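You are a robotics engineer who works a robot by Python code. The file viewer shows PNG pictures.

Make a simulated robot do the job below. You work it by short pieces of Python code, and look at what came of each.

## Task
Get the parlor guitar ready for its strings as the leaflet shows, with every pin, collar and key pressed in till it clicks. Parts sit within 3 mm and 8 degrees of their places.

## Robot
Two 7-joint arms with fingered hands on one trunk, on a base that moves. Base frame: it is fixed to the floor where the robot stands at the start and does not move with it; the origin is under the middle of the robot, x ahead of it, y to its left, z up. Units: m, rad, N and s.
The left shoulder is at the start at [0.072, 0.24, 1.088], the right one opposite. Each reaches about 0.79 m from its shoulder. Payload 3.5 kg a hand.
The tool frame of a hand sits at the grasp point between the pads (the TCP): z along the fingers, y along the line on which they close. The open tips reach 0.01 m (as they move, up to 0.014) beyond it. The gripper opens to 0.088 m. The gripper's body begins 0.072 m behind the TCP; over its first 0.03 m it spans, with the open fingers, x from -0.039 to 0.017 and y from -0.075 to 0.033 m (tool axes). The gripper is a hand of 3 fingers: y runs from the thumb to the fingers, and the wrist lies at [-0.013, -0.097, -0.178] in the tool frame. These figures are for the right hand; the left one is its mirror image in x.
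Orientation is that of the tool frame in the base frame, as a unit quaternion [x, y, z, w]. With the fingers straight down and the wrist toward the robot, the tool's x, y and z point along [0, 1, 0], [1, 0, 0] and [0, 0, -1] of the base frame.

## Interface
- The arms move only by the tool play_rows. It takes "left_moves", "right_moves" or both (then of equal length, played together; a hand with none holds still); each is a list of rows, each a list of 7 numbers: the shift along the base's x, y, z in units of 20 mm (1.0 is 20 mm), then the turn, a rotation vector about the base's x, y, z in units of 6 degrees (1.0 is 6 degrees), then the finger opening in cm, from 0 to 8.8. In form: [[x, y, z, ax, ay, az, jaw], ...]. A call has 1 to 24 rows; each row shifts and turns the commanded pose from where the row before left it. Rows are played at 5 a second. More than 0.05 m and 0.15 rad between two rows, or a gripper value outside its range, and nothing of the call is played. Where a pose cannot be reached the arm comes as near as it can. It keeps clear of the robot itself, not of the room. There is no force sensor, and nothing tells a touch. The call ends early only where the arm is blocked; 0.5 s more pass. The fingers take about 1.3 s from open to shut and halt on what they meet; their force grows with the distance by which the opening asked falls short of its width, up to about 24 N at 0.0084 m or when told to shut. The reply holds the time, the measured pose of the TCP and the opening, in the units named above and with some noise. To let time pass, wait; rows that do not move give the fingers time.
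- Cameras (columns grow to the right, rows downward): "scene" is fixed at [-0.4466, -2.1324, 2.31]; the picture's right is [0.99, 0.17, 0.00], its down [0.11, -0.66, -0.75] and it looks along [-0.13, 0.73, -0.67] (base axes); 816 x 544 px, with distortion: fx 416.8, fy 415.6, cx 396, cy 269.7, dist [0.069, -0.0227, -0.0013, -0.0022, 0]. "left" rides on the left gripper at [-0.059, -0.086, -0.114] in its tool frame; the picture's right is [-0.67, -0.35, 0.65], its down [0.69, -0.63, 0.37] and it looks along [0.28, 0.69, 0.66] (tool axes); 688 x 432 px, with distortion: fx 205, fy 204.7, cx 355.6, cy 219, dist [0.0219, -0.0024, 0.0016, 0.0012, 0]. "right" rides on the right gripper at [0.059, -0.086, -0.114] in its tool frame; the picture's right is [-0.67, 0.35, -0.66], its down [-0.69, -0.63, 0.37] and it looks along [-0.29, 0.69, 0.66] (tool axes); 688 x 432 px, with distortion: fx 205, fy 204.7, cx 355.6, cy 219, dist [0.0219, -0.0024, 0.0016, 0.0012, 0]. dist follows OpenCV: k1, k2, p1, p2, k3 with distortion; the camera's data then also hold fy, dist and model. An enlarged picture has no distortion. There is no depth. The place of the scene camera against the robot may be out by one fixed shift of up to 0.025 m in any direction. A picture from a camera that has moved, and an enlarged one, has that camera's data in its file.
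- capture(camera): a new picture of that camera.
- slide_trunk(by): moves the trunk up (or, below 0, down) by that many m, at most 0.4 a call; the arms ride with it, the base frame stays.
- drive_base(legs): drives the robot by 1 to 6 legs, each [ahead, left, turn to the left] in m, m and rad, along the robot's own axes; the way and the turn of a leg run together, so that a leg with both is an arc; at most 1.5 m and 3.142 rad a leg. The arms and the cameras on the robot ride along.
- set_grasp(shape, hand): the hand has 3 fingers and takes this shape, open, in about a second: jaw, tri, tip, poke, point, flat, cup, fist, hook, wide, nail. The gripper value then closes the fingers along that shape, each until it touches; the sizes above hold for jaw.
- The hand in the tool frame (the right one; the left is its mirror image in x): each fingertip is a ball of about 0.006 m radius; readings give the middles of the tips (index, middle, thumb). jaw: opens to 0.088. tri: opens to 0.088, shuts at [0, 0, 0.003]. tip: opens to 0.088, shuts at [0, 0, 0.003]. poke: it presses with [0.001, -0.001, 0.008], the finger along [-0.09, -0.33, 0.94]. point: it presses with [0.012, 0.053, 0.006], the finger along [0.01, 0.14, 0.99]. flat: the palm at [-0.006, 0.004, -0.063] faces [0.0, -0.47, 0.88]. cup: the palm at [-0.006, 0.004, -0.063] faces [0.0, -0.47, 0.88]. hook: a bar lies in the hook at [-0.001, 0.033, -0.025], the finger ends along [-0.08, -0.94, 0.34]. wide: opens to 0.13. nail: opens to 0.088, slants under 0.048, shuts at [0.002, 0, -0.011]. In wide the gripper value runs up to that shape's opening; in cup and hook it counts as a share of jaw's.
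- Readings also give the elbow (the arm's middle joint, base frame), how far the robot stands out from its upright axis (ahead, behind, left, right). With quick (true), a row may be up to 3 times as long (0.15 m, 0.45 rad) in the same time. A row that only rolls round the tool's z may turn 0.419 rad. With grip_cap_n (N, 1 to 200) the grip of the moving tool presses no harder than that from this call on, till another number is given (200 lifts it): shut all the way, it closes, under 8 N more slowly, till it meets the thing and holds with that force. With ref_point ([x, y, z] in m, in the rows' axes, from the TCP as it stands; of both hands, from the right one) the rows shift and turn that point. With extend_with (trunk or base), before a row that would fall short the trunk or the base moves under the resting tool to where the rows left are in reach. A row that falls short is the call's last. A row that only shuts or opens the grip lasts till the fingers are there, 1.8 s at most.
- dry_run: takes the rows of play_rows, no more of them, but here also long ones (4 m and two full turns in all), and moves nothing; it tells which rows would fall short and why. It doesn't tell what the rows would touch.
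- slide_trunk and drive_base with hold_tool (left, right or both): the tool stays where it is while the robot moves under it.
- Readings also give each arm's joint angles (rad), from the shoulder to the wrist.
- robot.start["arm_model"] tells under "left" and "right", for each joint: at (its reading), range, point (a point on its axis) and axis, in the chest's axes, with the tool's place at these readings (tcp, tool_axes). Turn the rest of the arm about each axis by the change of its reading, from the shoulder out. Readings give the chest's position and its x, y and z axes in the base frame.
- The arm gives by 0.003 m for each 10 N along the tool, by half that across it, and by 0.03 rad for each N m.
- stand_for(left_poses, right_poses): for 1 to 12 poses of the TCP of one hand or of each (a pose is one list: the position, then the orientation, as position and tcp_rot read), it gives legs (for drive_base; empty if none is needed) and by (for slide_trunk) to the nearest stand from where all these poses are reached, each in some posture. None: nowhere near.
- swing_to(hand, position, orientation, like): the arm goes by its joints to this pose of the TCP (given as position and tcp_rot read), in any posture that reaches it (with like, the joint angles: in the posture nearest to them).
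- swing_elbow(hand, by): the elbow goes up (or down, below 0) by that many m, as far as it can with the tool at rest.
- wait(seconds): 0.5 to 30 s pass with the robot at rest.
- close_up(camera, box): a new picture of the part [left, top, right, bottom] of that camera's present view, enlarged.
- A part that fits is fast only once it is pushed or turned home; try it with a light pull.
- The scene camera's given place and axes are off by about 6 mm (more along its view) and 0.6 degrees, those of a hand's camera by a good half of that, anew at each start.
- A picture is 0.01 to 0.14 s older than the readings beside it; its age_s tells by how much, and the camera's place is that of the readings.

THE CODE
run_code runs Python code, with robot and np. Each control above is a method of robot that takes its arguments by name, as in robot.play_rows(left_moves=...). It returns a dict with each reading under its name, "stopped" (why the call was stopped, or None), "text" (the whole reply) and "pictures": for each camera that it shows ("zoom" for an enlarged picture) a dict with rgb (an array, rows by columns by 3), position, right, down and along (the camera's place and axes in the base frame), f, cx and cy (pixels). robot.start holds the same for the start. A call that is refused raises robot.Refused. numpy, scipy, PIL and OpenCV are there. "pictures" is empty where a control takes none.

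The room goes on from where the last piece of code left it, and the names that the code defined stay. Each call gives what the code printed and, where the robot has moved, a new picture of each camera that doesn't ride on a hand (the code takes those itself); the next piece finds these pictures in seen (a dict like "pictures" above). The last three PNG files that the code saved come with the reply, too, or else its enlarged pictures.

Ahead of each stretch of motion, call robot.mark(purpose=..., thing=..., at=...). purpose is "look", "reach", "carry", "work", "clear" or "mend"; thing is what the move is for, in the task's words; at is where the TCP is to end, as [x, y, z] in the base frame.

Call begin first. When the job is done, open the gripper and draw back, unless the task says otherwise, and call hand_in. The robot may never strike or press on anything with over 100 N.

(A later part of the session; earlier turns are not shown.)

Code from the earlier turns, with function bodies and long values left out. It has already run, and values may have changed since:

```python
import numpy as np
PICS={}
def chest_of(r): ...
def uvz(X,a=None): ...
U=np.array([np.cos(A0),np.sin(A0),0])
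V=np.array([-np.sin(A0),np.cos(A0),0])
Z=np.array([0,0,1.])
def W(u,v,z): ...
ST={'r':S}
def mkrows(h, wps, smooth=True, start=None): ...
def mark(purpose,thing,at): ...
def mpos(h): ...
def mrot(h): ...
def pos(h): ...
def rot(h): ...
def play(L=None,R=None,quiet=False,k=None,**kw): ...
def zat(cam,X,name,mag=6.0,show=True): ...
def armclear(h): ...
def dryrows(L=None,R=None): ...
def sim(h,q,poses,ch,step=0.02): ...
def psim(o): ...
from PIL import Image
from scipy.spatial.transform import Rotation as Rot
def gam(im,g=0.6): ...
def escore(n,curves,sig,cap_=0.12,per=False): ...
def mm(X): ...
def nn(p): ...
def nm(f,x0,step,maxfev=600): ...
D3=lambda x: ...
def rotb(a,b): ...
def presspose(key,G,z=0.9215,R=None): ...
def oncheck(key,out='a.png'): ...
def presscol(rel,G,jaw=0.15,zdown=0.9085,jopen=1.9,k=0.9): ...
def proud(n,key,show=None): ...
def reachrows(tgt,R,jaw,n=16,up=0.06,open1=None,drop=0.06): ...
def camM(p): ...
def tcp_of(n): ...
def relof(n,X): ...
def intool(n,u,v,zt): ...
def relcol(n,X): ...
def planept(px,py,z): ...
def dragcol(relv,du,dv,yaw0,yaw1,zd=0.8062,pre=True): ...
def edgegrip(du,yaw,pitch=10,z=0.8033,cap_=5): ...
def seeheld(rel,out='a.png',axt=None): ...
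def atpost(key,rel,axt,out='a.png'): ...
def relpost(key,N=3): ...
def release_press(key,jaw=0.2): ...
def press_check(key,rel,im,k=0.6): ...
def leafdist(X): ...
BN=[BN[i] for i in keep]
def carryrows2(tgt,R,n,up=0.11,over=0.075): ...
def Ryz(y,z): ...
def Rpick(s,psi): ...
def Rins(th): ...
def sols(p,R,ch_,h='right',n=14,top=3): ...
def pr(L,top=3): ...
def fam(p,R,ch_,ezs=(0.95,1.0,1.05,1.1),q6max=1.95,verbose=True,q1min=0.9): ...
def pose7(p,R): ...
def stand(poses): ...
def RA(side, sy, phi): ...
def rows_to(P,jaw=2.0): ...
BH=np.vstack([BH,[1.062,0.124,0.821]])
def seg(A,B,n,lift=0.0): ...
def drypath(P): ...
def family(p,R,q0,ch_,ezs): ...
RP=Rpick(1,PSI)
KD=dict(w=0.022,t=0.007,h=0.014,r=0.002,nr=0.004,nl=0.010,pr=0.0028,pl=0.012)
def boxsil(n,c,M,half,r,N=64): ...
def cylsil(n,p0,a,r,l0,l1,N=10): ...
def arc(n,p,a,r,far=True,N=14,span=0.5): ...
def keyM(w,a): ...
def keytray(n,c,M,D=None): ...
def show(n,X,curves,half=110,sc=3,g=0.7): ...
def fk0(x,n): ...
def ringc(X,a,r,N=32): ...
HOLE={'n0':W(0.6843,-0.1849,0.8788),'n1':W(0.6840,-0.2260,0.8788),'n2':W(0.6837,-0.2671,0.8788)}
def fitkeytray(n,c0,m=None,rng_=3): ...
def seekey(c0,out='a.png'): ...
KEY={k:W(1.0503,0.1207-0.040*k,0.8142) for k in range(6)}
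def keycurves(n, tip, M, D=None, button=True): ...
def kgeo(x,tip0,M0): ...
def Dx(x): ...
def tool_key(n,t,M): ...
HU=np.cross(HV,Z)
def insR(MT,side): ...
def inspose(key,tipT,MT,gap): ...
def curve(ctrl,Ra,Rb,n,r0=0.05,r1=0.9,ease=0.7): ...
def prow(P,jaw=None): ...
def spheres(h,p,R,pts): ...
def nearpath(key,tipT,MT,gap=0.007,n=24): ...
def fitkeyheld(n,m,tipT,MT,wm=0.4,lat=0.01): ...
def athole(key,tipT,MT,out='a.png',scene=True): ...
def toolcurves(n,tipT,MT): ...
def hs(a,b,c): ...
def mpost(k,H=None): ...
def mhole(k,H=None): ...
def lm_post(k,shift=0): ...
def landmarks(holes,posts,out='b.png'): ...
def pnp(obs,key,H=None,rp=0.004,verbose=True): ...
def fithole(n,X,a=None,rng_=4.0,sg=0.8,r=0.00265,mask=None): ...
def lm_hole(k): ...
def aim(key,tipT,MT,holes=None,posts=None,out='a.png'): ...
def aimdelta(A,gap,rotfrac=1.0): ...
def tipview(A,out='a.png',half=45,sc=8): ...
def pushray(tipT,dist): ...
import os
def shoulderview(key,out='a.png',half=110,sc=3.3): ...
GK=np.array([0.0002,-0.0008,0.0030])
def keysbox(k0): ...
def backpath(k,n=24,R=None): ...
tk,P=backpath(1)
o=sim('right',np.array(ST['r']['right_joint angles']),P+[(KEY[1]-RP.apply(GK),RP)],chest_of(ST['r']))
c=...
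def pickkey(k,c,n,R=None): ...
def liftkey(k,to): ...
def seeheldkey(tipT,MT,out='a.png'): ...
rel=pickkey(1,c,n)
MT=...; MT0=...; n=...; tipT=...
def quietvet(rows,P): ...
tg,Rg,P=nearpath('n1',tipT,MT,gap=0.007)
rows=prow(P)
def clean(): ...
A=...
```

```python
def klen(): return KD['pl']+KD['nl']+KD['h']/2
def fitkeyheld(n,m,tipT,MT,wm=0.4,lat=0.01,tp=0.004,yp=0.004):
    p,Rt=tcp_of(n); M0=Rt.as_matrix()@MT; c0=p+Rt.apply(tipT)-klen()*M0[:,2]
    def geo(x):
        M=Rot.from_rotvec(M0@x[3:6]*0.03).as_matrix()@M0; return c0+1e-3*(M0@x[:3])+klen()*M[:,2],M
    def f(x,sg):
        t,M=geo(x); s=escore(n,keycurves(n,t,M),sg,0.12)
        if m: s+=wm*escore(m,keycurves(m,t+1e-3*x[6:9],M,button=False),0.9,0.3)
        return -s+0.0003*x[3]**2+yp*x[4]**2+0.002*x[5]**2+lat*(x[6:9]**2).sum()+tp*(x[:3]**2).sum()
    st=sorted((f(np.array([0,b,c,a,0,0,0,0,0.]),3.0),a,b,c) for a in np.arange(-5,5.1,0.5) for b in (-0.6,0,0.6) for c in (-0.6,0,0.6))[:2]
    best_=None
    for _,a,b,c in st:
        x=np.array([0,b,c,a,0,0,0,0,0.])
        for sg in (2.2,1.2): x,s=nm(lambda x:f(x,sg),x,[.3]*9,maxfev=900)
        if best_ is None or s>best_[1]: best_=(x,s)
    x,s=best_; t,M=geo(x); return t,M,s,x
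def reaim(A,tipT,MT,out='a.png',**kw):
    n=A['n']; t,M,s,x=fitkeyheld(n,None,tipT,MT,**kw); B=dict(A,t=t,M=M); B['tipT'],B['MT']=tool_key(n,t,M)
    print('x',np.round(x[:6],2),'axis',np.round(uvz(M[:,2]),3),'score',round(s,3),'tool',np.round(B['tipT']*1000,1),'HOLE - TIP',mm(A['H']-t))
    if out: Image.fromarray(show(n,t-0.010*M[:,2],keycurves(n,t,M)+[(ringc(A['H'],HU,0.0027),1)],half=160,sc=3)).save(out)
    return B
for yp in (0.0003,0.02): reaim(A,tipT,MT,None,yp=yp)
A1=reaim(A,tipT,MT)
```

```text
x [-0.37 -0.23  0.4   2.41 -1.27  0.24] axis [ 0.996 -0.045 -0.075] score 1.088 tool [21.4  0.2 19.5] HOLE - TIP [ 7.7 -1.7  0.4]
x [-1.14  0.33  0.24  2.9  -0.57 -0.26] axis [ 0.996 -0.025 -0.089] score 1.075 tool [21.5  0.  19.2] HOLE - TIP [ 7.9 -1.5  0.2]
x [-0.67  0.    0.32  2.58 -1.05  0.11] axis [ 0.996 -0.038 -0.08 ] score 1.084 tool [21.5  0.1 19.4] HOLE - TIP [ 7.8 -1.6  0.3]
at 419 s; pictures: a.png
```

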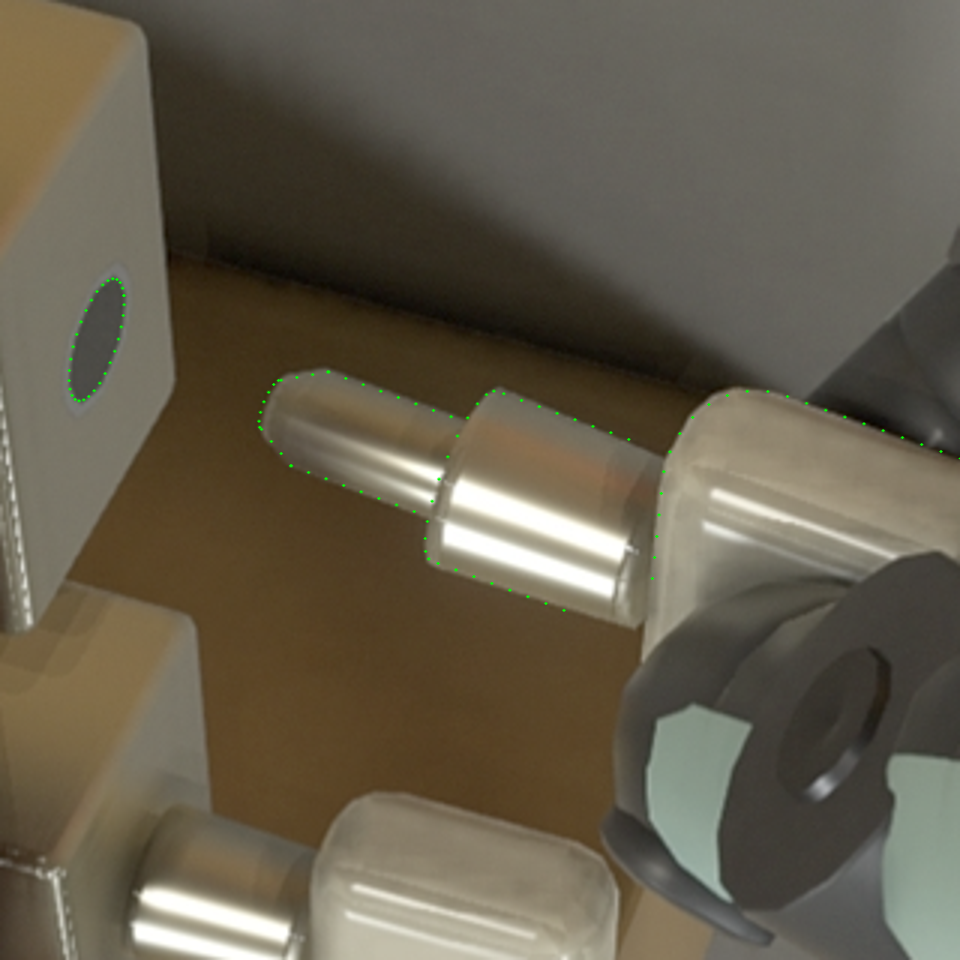

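```python
ALLP=['n0','n1','n2','f0','f1','f2']
d,dR=aimdelta(A1,0.0012); print(mm(d),np.round(np.degrees(uvz(dR.as_rotvec())),1))
play(R=mkrows('right',[dict(d=d-0.002*HU,R=dR*rot('right'),n=2),dict(d=0.002*HU,n=1)],smooth=False),k=0.0)
A=aim('n1',A1['tipT'],A1['MT'],holes=['n1','n2'],posts=ALLP,out='/tmp/x.png'); clean(); tipview(A)
```

```text
[ 6.5 -2.4 -2. ] [-0.5 -4.6  1.7]
right meas [ 653.7 -230.8  877.7] est [ 654.2 -230.2  876.8] drot [-0.14  0.15 -0.06] open 0.0062 elbow [ 0.28  -0.215  0.998] q [2.197, 2.438, -1.927, 1.59, -1.045, 1.587, -1.936] t 419.5
hole shift [ 1.3 -1.  -0.5] rot mrad [-0.4  0.1  0.6] res [-0.2 -0.1  0.2 -0.1 -0.2  0.  -0.4  0.3  0.2  0.4  0.2  0.2  0.1  0.1  0.2 -0.3] sd [0.11 0.27 0.18]
key axis [ 1.    -0.001 -0.006] wide [ 0.001  1.    -0.004] score 1.01 tool [21.4  0.1 19.4] lm [0.67, 0.82, 0.48, 0.5, 0.51, 0.45, 0.44, 0.47]
HOLE - TIP [ 2.1  0.8 -0.4]
at 420 s; pictures: scene, a.png
```

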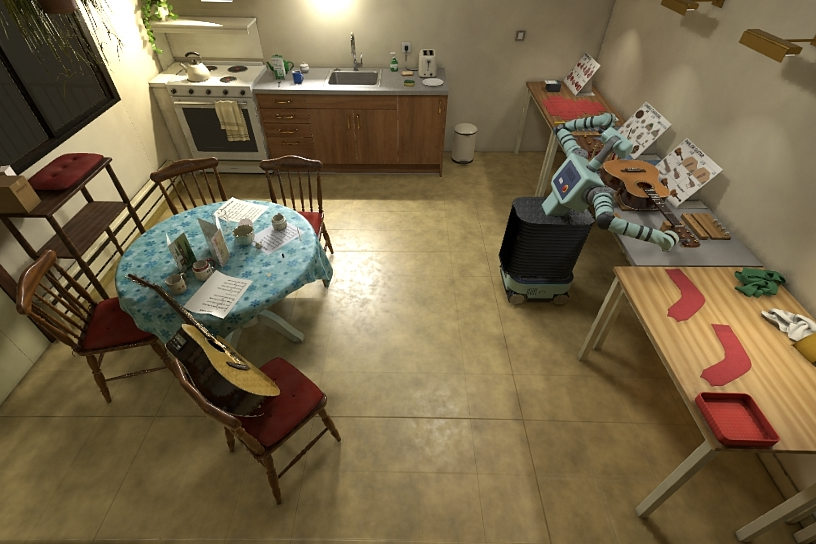

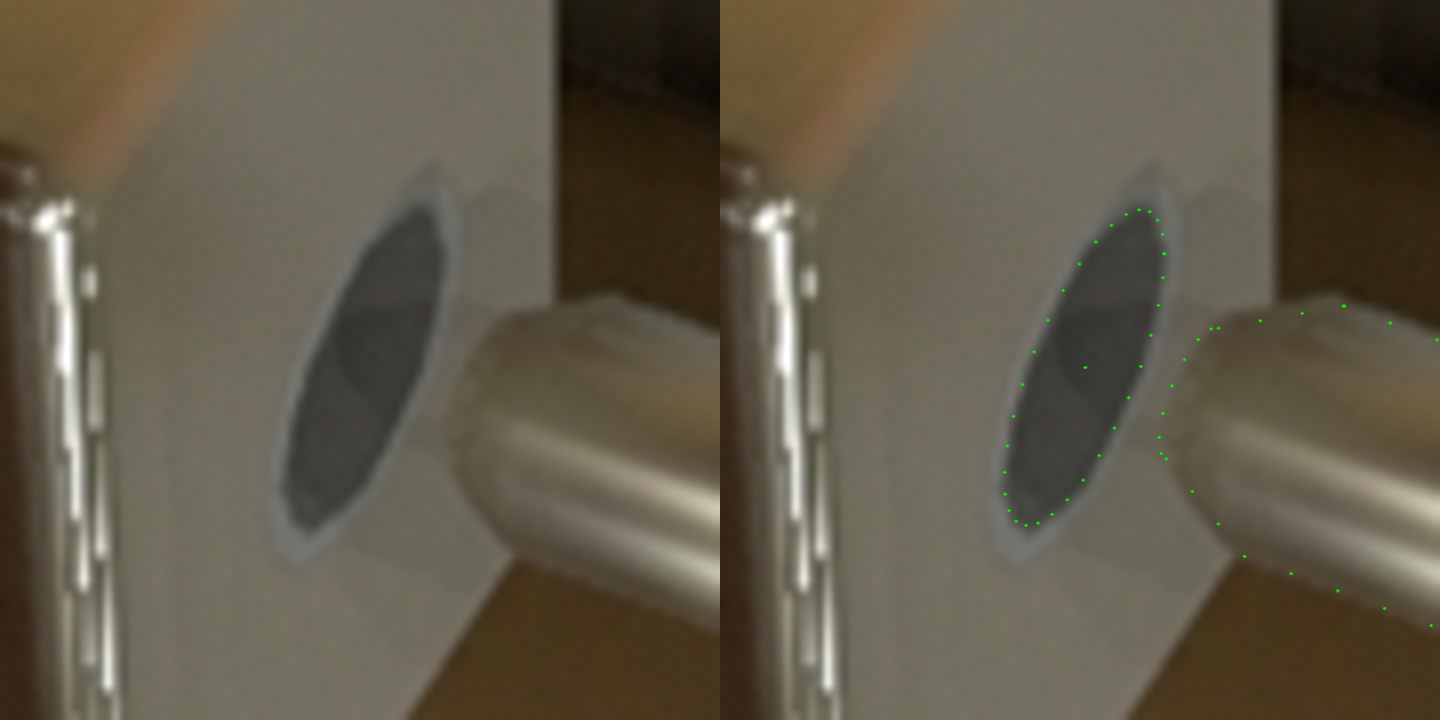

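```python
e=A['H']-A['t']; lat=e-(e@HU)*HU
mark('work','key',pos('right')+e+0.009*HU)
play(R=mkrows('right',[dict(d=0.7*lat+0.001*HU,n=1),dict(d=0.0032*HU,n=2)],smooth=False),k=0.0)
A=aim('n1',A['tipT'],A['MT'],holes=['n2'],posts=ALLP,out='/tmp/x.png'); clean(); tipview(A)
```

```text
right meas [ 658.5 -228.9  877.9] est [ 658.4 -229.7  876.5] drot [-0.29  0.22 -0.06] open 0.0062 elbow [ 0.287 -0.212  0.998] q [2.199, 2.426, -1.93, 1.587, -1.04, 1.576, -1.925] t 420.9
hole shift [ 2.  -0.3 -0.8] rot mrad [-1.9 -0.8  0.9] res [-0.  -0.1 -0.3  0.1 -0.3  0.2  0.3  0.1  0.   0.1  0.   0.   0.4 -0.2] sd [0.19 0.34 0.23]
key axis [ 0.998  0.045 -0.042] wide [-0.045  0.999  0.015] score 0.88 tool [20.3  1.1 20.6] lm [0.78, 0.48, 0.5, 0.5, 0.45, 0.43, 0.48]
HOLE - TIP [-2.7 -1.3  0.8]
at 421 s; pictures: scene, a.png
```

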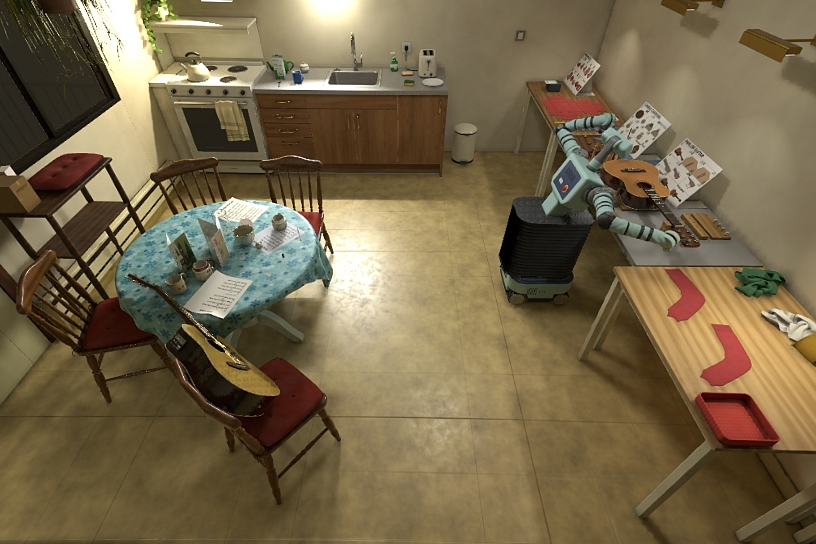

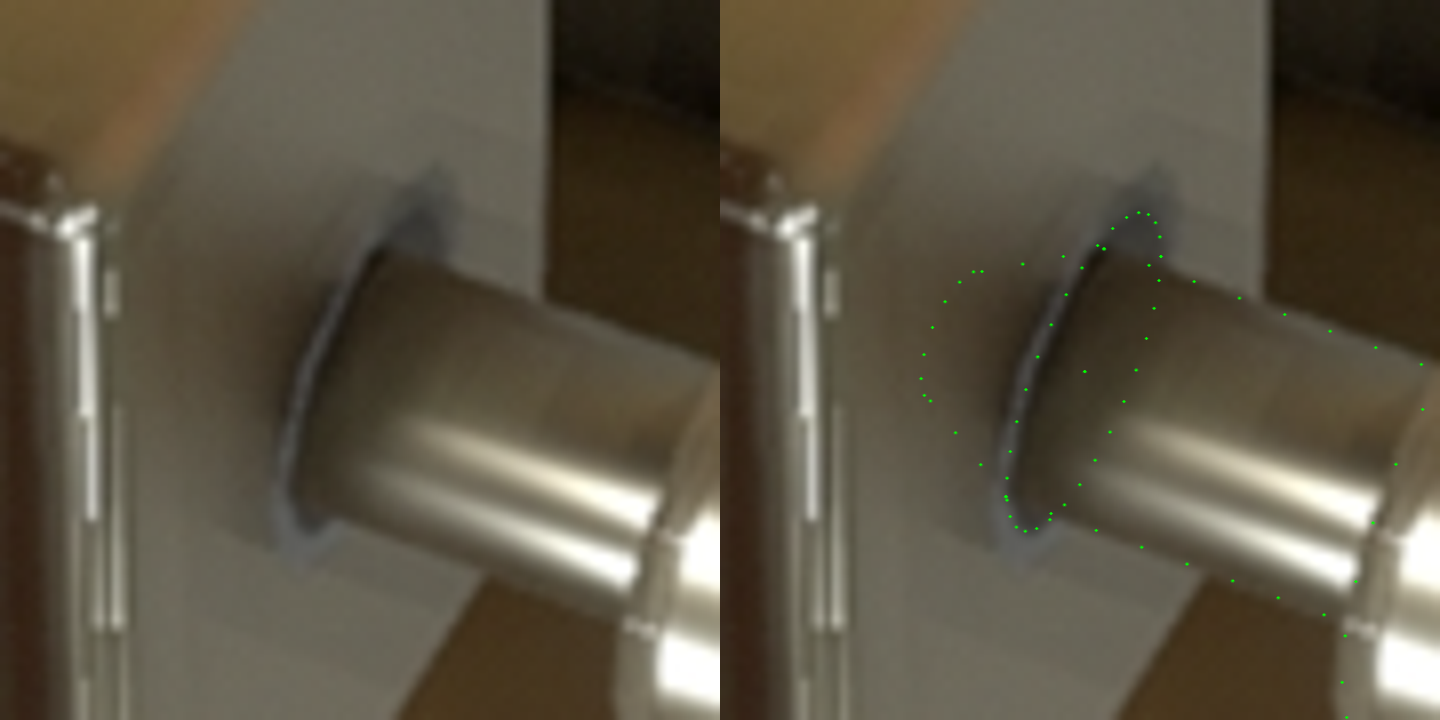

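```python
def presskey(key,depth,over=0.0062,pull=0.008):
    a=(1 if key[0]=='n' else -1)*HU; rem=KD['pl']-depth
    mark('work','key',pos('right')+(rem)*a)
    play(R=mkrows('right',[dict(d=(rem-0.001)*a,n=2),dict(d=(over+0.001)*a,n=3),dict(d=0*a,n=1)],smooth=False),k=0.0,grip_cap_n=14)
    n1_,im1=shoulderview(key,None); print(ST['r']['right_fingertips'])
    play(R=mkrows('right',[dict(d=-0.5*pull*a,n=1),dict(d=-0.5*pull*a,n=2)],smooth=False),k=0.0,grip_cap_n=5)
    n2_,im2=shoulderview(key,None); print(ST['r']['right_fingertips'])
    Image.fromarray(np.hstack([im1,im2])).save('a.png')
presskey('n1',0.0025,pull=0.0088)
```

```text
right meas [ 667.3 -229.7  878.3] est [ 671.2 -229.8  876.5] drot [ 0.15  0.02 -0.06] open 0.0039 elbow [ 0.295 -0.217  1.002] q [2.208, 2.389, -1.948, 1.56, -1.019, 1.56, -1.922] t 422.6
[[0.0023, 0.0067, 0.0045], [-0.0074, -0.0022, -0.0488], [-0.0012, -0.007, 0.0016]]
right meas [ 663.  -229.1  876.9] est [ 662.4 -229.7  876.5] drot [-0.09 -0.14 -0.13] open 0.0041 elbow [ 0.289 -0.213  1.   ] q [2.199, 2.412, -1.939, 1.58, -1.021, 1.56, -1.927] t 423.7
[[0.0012, 0.007, 0.0045], [-0.0074, -0.0022, -0.0488], [0.0021, -0.008, 0.0015]]
at 424 s; pictures: scene, a.png
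```

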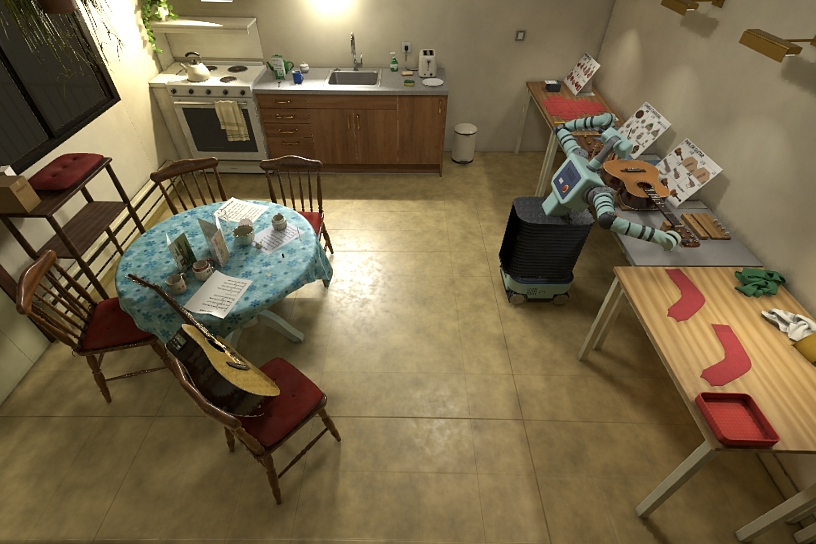

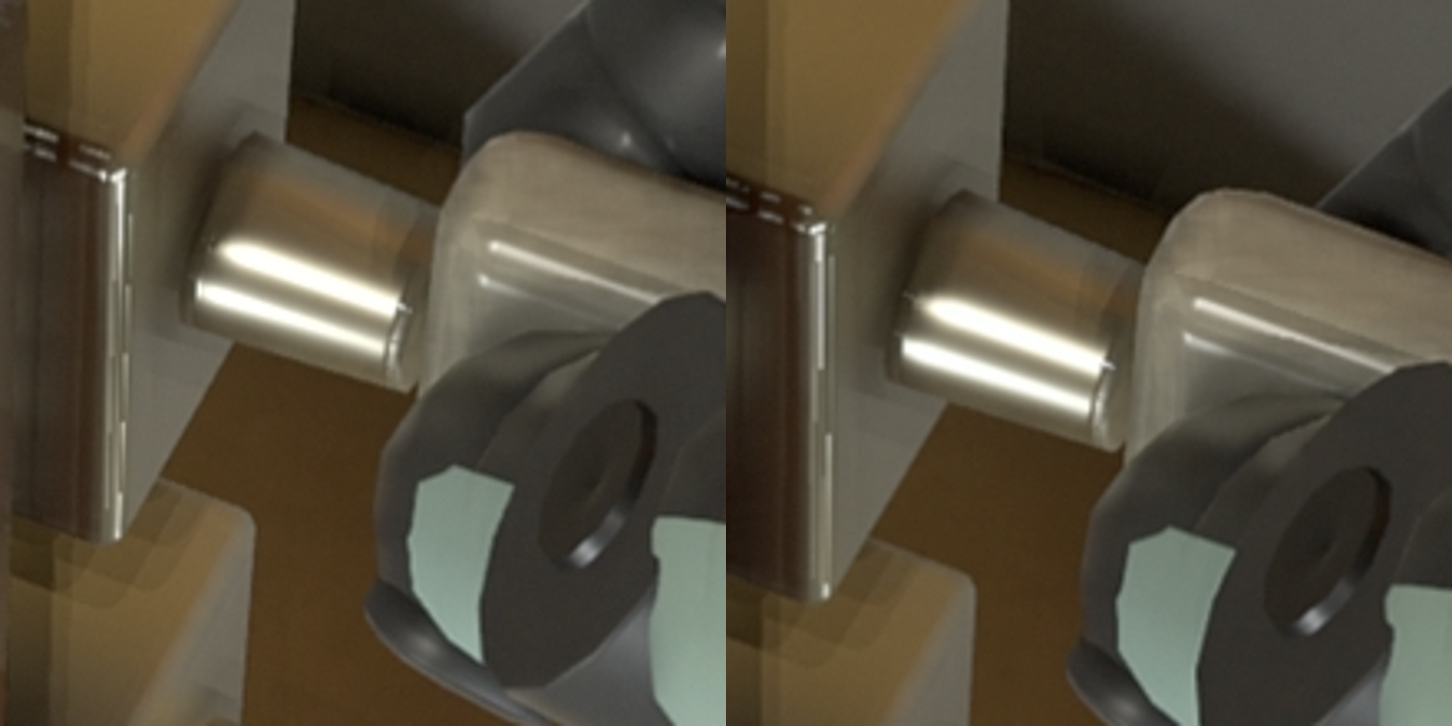

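```python
def goback(k,frm):
    tk,P=backpath(k); rows=mkrows('right',[dict(d=0*Z,jaw=2.0,n=1)]+[dict(p=p,R=R_,n=1) for p,R_ in P],smooth=False)
    o=sim('right',np.array(ST['r']['right_joint angles']),P+[(KEY[k]-RP.apply(GK),RP)],chest_of(ST['r'])); psim(o[-2:]); print(min(x[1] for x in o[:-1]))
    if dryrows(None,rows) and min(x[1] for x in o[:-1])[0]>0.01:
        mark('clear','key',pos('right')-0.012*U-0.026*V)
        r=play(R=rows[:3],k=0.1); print(r['stopped'])
        n=nn('r'); zat('right',HOLE[frm]-0.015*HU,n,mag=5,show=False); Image.fromarray(gam(PICS[n]['rgb'],0.8)).save('b.png'); print(n)
        mark('reach','key',tk)
        r=play(R=rows[3:]); print(r['stopped'],armclear('right'))
        return seekey(KEY[k])
c,M,n,m=goback(2,'n1')
```

```text
err   0.0 clr   29 fore/neck      margin 0.94 minq6 0.76 q [ 1.92  1.12 -1.55  0.97 -0.74  0.76  0.89] elbow [ 0.63 -0.1   0.99]
  err   0.0 clr   10 fore/neck      margin 0.88 minq6 0.75 q [ 1.87  1.08 -1.52  0.92 -0.72  0.75  0.83] elbow [ 0.64 -0.09  0.97]
(np.float64(0.028710805400124426), 'fore/neck')
every row is in reach
right meas [ 650.1 -254.   879.5] est [ 650.4 -255.7  877.5] drot [-0.09 -0.13  0.02] open 0.0197 elbow [ 0.29  -0.214  0.997] q [2.201, 2.409, -1.95, 1.473, -1.051, 1.667, -2.033] t 425.6
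None
r589
right meas [1043.6   43.   843.5] est [1042.1   41.7  842.5] drot [-0.02  0.42 -0.18] open 0.0197 elbow [ 0.63  -0.102  0.997] q [1.95, 1.14, -1.58, 0.997, -0.728, 0.752, 0.902] t 430.3
None (np.float64(0.03315205604270269), 'fore/neck')
key [1050.4   41.9  813.1] yaw 1.3 score 0.78 tool [18.3 -0.5 25.2] pic tcp [1043.1   42.4  843.4]
at 430 s; pictures: scene, b.png, a.png
```

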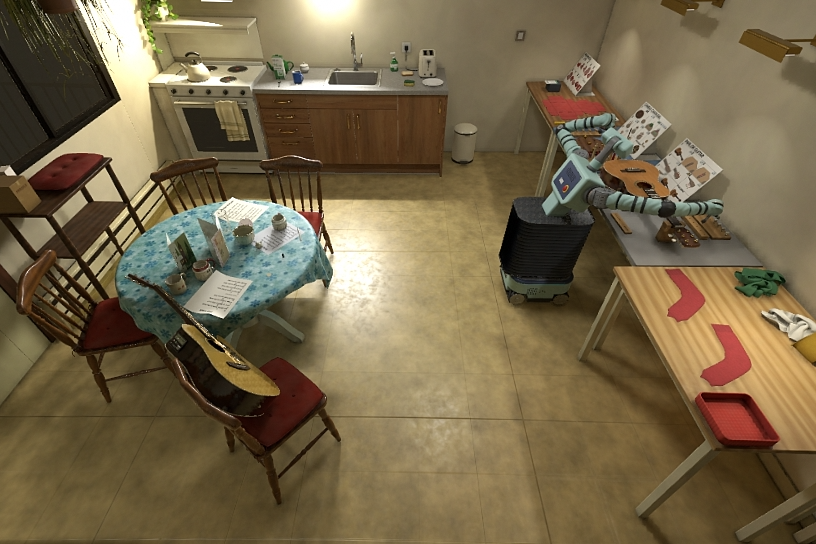

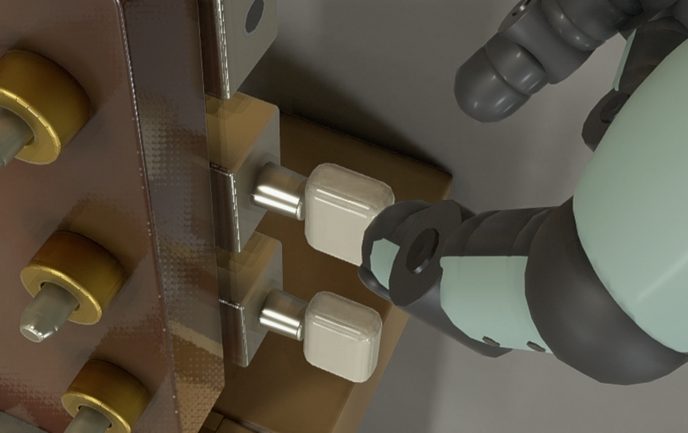

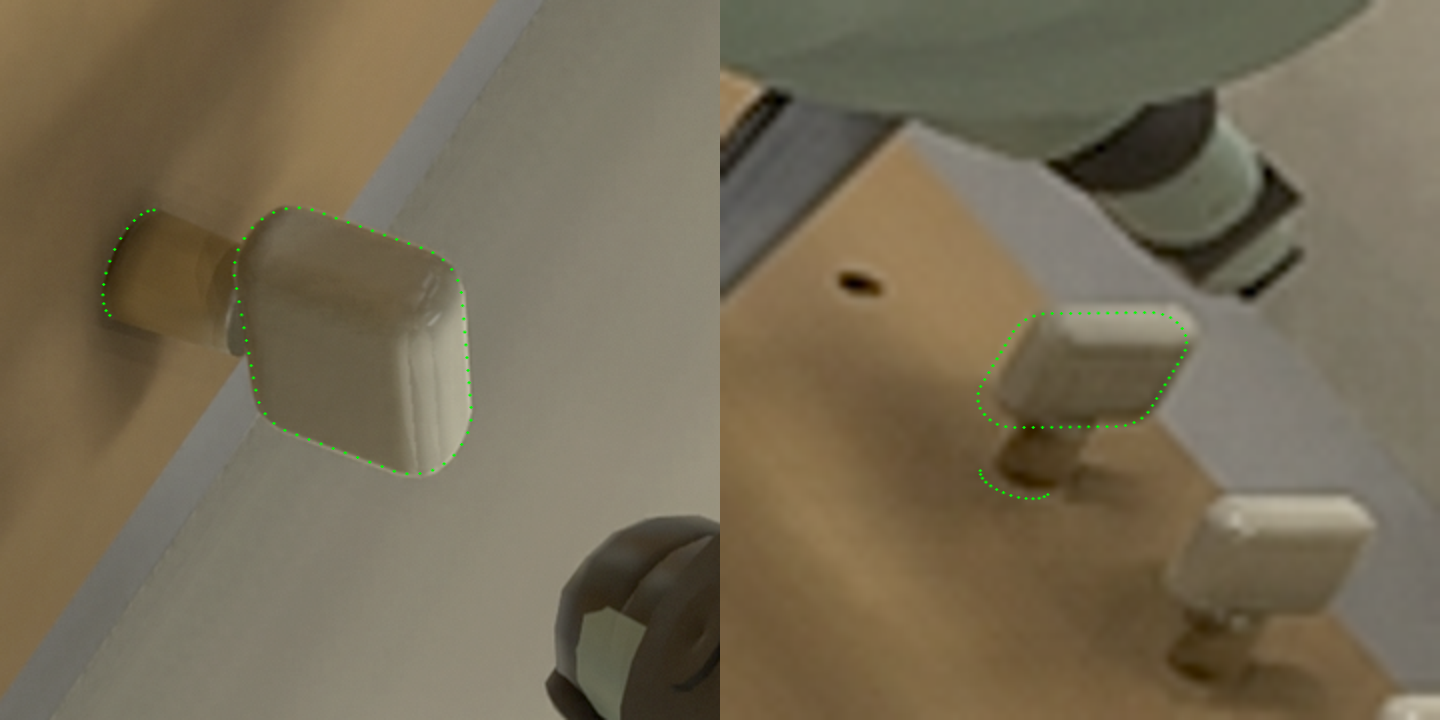

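```python
rel=pickkey(2,c,n)
if np.abs(rel-GK).max()<0.0028:
    liftkey(2,'n2')
    tip0=np.array([0.0003,-0.0005,0.0035])+0.026*MT0[:,2]
    tipT,MT,n,m=seeheldkey(tip0,MT0)
```

```text
[  5.2   0.3 -28.2] [  5.   -1.1 -26.9]
right meas [1047.9   41.6  816.3] est [1048.2   42.2  815.7] drot [-0.23 -0.18 -0.12] open 0.0197 elbow [ 0.633 -0.099  0.98 ] q [1.881, 1.114, -1.545, 0.972, -0.703, 0.721, 0.85] t 431.4
(np.float64(0.011769887057215073), 'fore/neck')
key [1052.    43.4  813.4] yaw 0.7 score 0.94 tool [-0.1  0.2  5.4] pic tcp [1047.8   43.2  816.8]
right meas [1047.8   41.4  816.2] est [1048.2   42.1  815.7] drot [-0.21 -0.16 -0.11] open 0.0037 elbow [ 0.63  -0.1    0.979] q [1.88, 1.114, -1.543, 0.97, -0.703, 0.721, 0.848] t 433.7
[[0.0019, 0.0061, 0.0037], [-0.0087, -0.0024, -0.0475], [-0.0003, -0.0089, 0.0021]] 0.0037
right meas [1047.1   43.2  845.5] est [1048.2   42.1  845.8] drot [-0.19 -0.15 -0.1 ] open 0.0042 elbow [ 0.631 -0.097  0.993] q [1.946, 1.126, -1.567, 0.969, -0.733, 0.763, 0.888] t 434.9
[[0.0019, 0.0061, 0.0037], [-0.0082, -0.0018, -0.0494], [0.0006, -0.0091, 0.0019]] 0.0042
r594 tip [1050.8   39.   817.9] axis [-0.004 -0.111 -0.994] wide [ 1.     0.015 -0.006] score 1.28 tool [20.5 -3.3 20.8] scene shift [-0.2  0.1  0. ] pic tcp [1048.    42.4  846.9]
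at 435 s; pictures: scene, b.png, a.png
```

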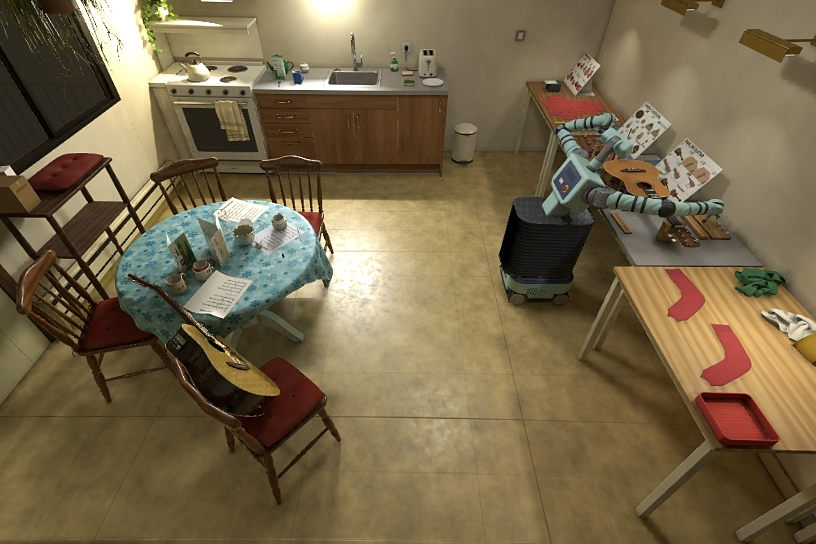

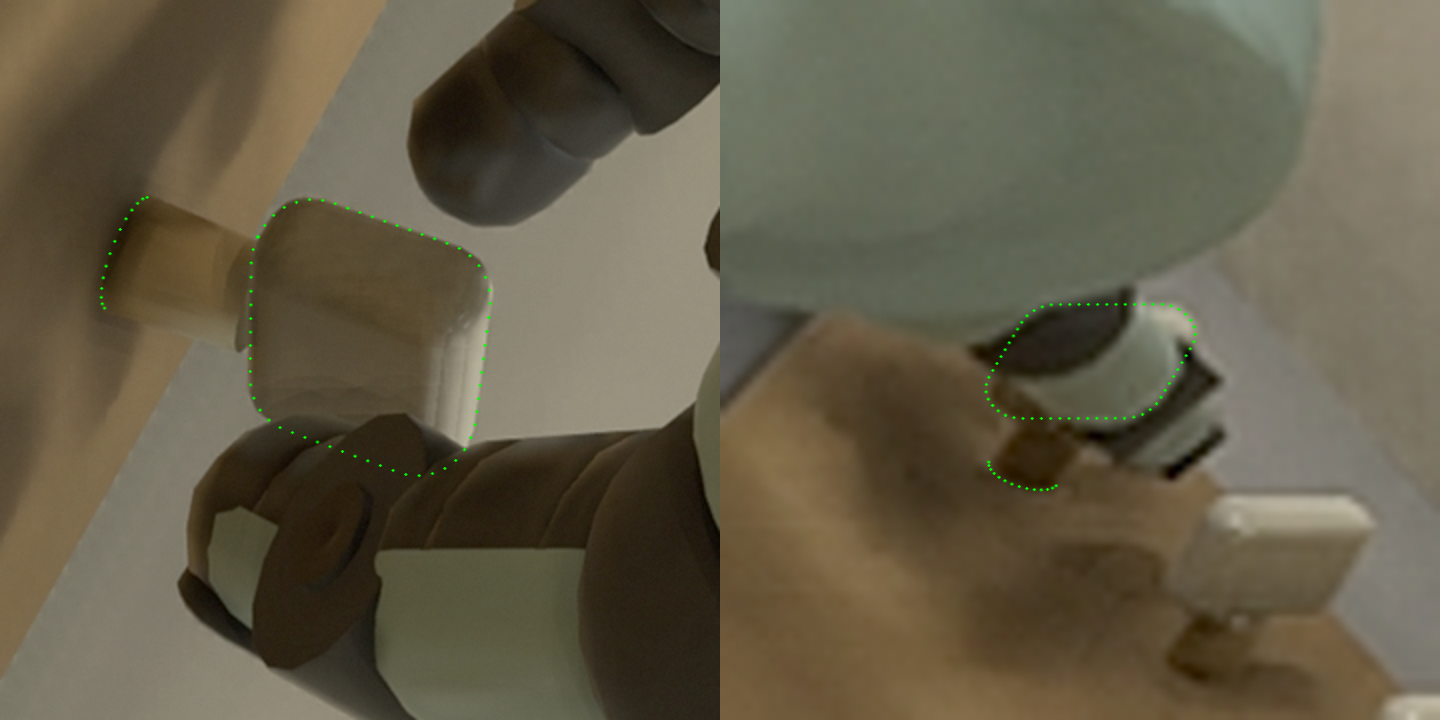

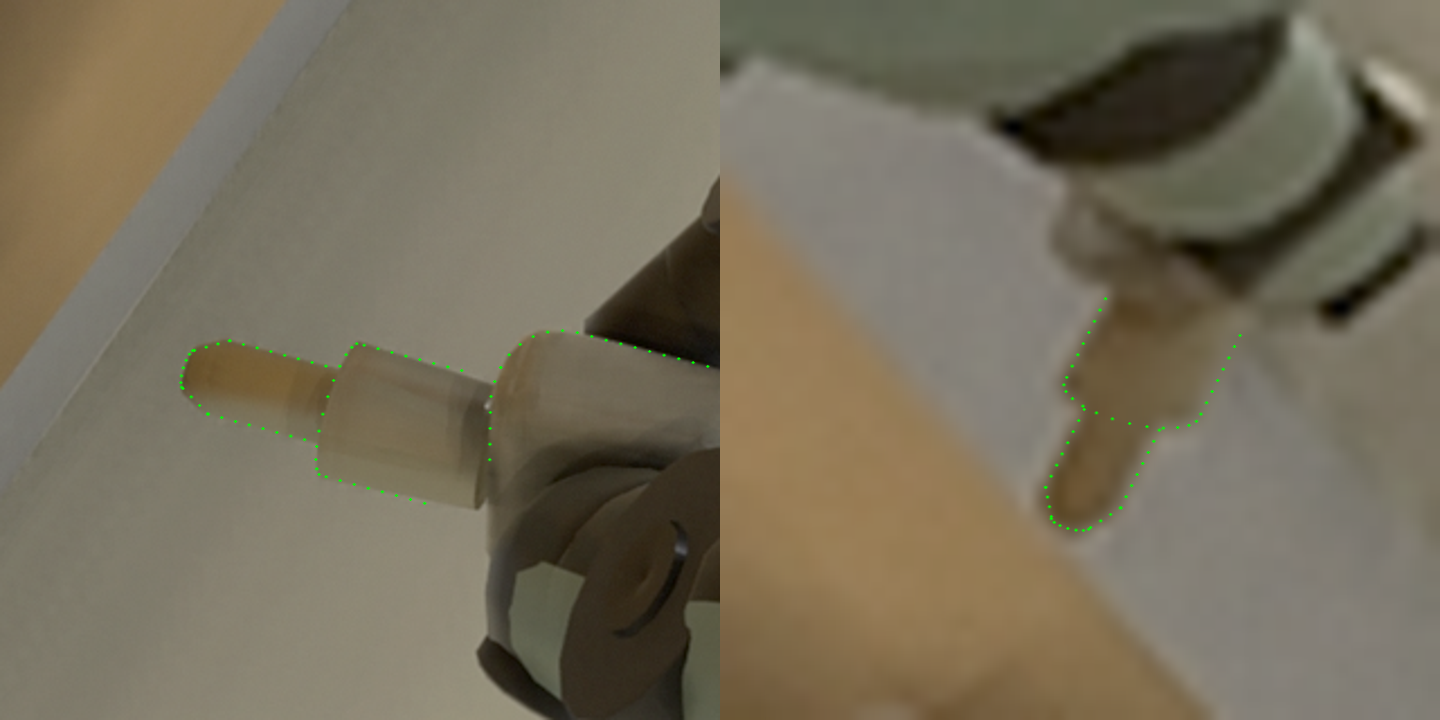

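```python
def relax(tipT,MT,f=0.5):
    c=tipT-klen()*MT[:,2]; dR=rotb(MT[:,2],MT0[:,2]); M=Rot.from_rotvec(dR.as_rotvec()*f).as_matrix()@MT; return c+klen()*M[:,2],M
keysbox(3)
tg,Rg,P=nearpath('n2',*relax(tipT,MT),gap=0.007); tg=tg-0.001*V; P=[(p-0.0012*V*(i/23)**2,R_) for i,(p,R_) in enumerate(P)]; rows=prow(P)
if quietvet(rows,P):
    mark('carry','key',tg)
    r=play(R=rows); print(r['stopped'],ST['r']['right_opening'],armclear('right'))
    A=aim('n2',tipT,MT,holes=['n2'],posts=ALLP); clean()
```

```text
min clr (np.float64(0.026368739084262932), 'mcp/wood') min margin 0.21 max err 0.2 step 37.2 5.6
  err   0.1 clr   26 mcp/wood       margin 0.21 minq6 1.72 q [ 2.11  2.36 -1.95  1.38 -0.96  1.72 -2.08] elbow [ 0.31 -0.22  1.01]
every row is in reach
right meas [ 645.7 -272.3  877.8] est [ 646.9 -271.   878.1] drot [-0.33  0.33 -0.05] open 0.0035 elbow [ 0.303 -0.216  1.016] q [2.073, 2.346, -1.953, 1.368, -0.937, 1.717, -2.103] t 440.5
None 0.0035 (np.float64(0.027399863479452752), 'mcp/wood')
hole shift [ 0.2 -0.7 -1.5] rot mrad [0.2 0.9 0.8] res [ 0.1 -0.3 -0.5 -0.2 -0.5 -0.   0.   0.4  0.3 -0.2 -0.1  0.3 -0.   0.5] sd [0.15 0.43 0.25]
key axis [ 0.999 -0.039 -0.018] wide [0.039 0.998 0.04 ] score 1.03 tool [22.2 -1.7 20.5] lm [0.72, 0.49, 0.49, 0.47, 0.52, 0.45, 0.44]
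HOLE - TIP [ 7.4  2.3 -0.8]
at 441 s; pictures: scene, a.png
```

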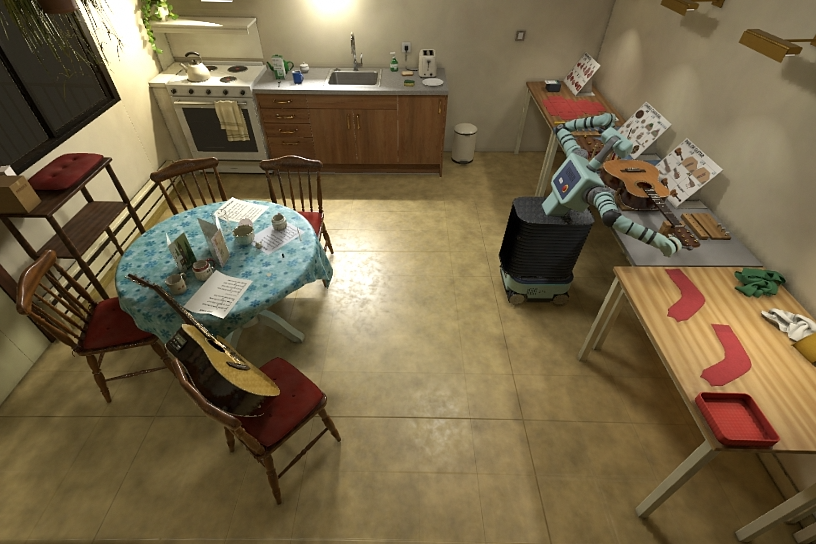

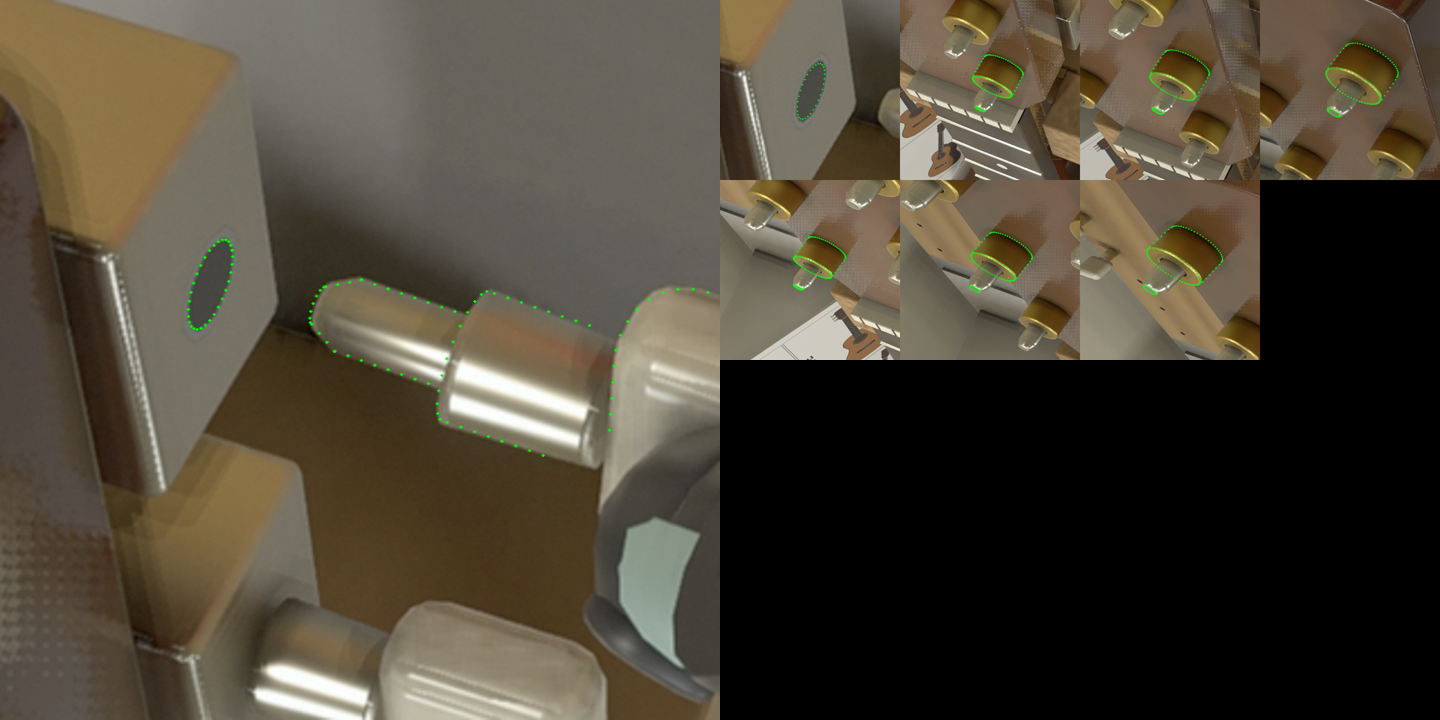

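```python
d,dR=aimdelta(A,0.0012); print(mm(d),np.round(np.degrees(uvz(dR.as_rotvec())),1))
play(R=mkrows('right',[dict(d=d-0.002*HU,R=dR*rot('right'),n=2),dict(d=0.002*HU,n=1)],smooth=False),k=0.0)
A=aim('n2',A['tipT'],A['MT'],holes=['n2'],posts=ALLP,out='/tmp/x.png'); clean(); tipview(A)
```

```text
[ 6.3  1.4 -1.2] [-2.3 -1.   1.7]
right meas [ 654.1 -271.3  876.9] est [ 652.3 -270.5  876.7] drot [ 0.2  -0.11  0.16] open 0.0042 elbow [ 0.308 -0.221  1.011] q [2.108, 2.328, -1.96, 1.356, -0.967, 1.716, -2.126] t 441.6
hole shift [ 2.1 -0.4  1.3] rot mrad [-0.5 -0.5  2.7] res [ 0.1 -0.1 -0.4 -0.2 -0.5 -0.1  0.2  0.4  0.1 -0.2  0.1  0.1  0.   0.1] sd [0.13 0.41 0.25]
key axis [0.996 0.016 0.091] wide [-0.018  1.     0.023] score 0.94 tool [20.7 -4.2 20.7] lm [0.56, 0.48, 0.49, 0.49, 0.52, 0.46, 0.45]
HOLE - TIP [ 2.  -0.4 -2.8]
at 442 s; pictures: scene, a.png
```

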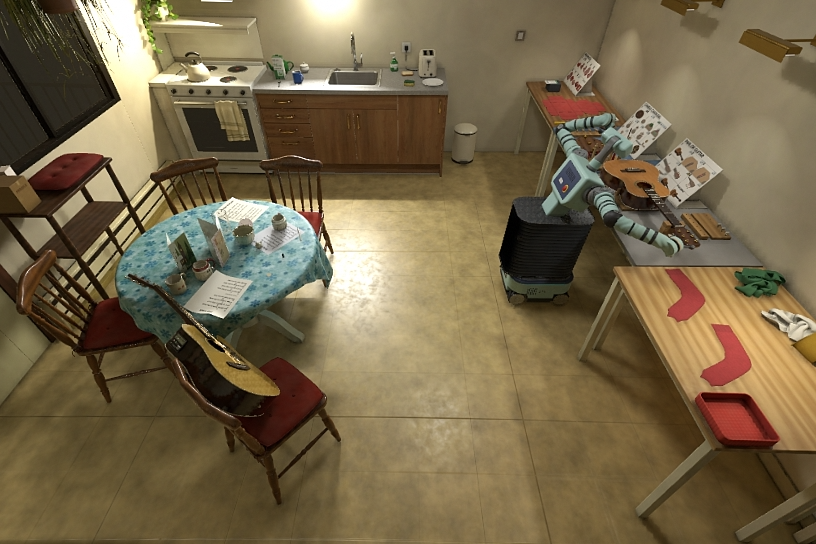

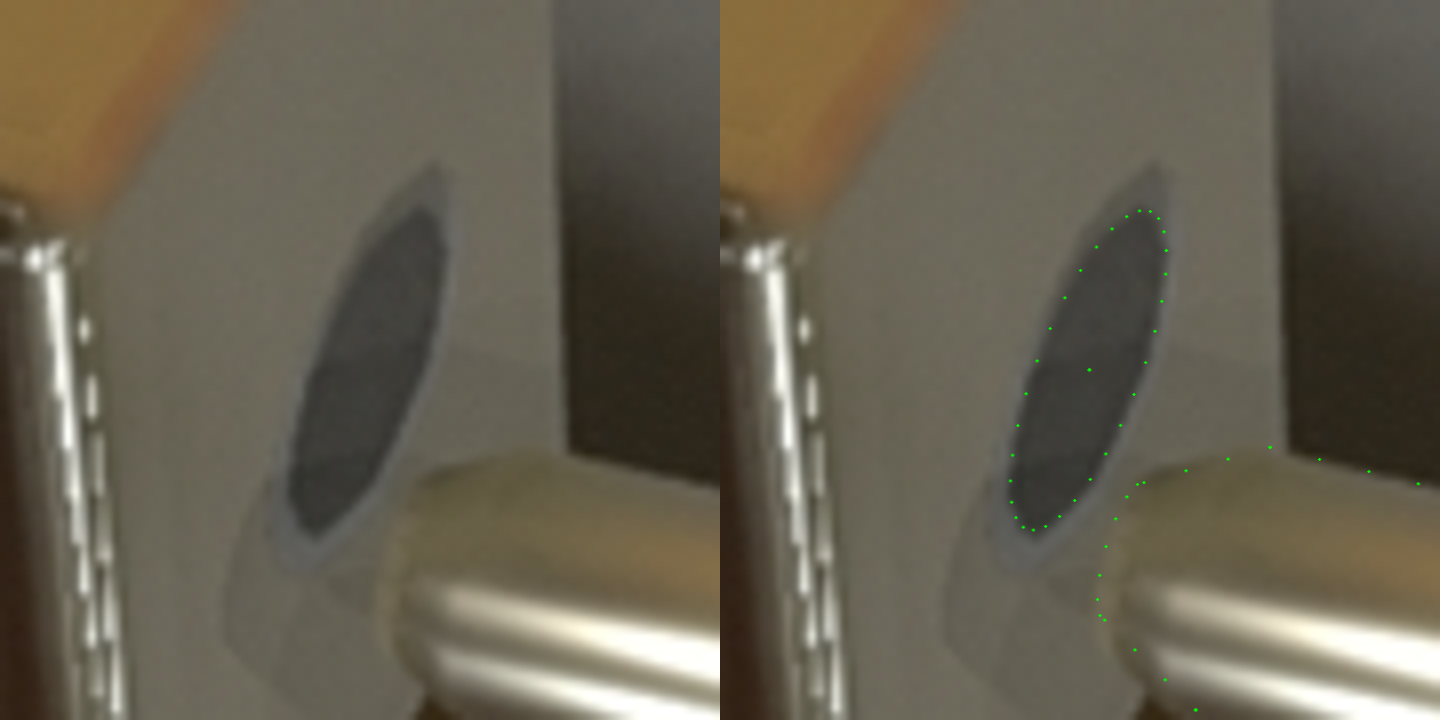

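```python
print(ST['r']['right_fingertips'])
d,dR=aimdelta(A,0.0016,rotfrac=0.6); print(mm(d),np.round(np.degrees(uvz(dR.as_rotvec())),1))
play(R=mkrows('right',[dict(d=d,R=dR*rot('right'),n=2)],smooth=False),k=0.0); print(ST['r']['right_fingertips'])
A=aim('n2',A['tipT'],A['MT'],holes=['n2'],posts=ALLP,out='/tmp/x.png'); clean(); tipview(A)
```

```text
[[0.0019, 0.0061, 0.0037], [-0.0082, -0.0018, -0.0494], [0.0006, -0.009, 0.002]]
[ 0.3  0.1 -1.2] [-0.8  3.1 -0.9]
right meas [ 652.9 -270.1  876. ] est [ 652.6 -270.4  875.5] drot [ 0.1  -0.04  0.13] open 0.0038 elbow [ 0.313 -0.219  1.017] q [2.072, 2.321, -1.918, 1.367, -1.009, 1.726, -2.07] t 442.4
[[0.0015, 0.0047, 0.0024], [-0.0082, -0.0018, -0.0494], [0.0006, -0.0103, 0.0017]]
hole shift [ 1.3 -0.8 -2. ] rot mrad [-1.2  1.6  2.1] res [ 0.2 -0.2 -0.4 -0.3 -0.5 -0.1  0.2  0.3 -0.3 -0.2  0.1  0.4  0.   0.5] sd [0.12 0.4  0.25]
key axis [ 1.    -0.008 -0.008] wide [ 0.008  1.    -0.006] score 0.92 tool [21.3 -3.2 21. ] lm [0.59, 0.48, 0.5, 0.48, 0.51, 0.45, 0.45]
HOLE - TIP [ 0.9 -0.6  0.8]
at 442 s; pictures: scene, a.png
```

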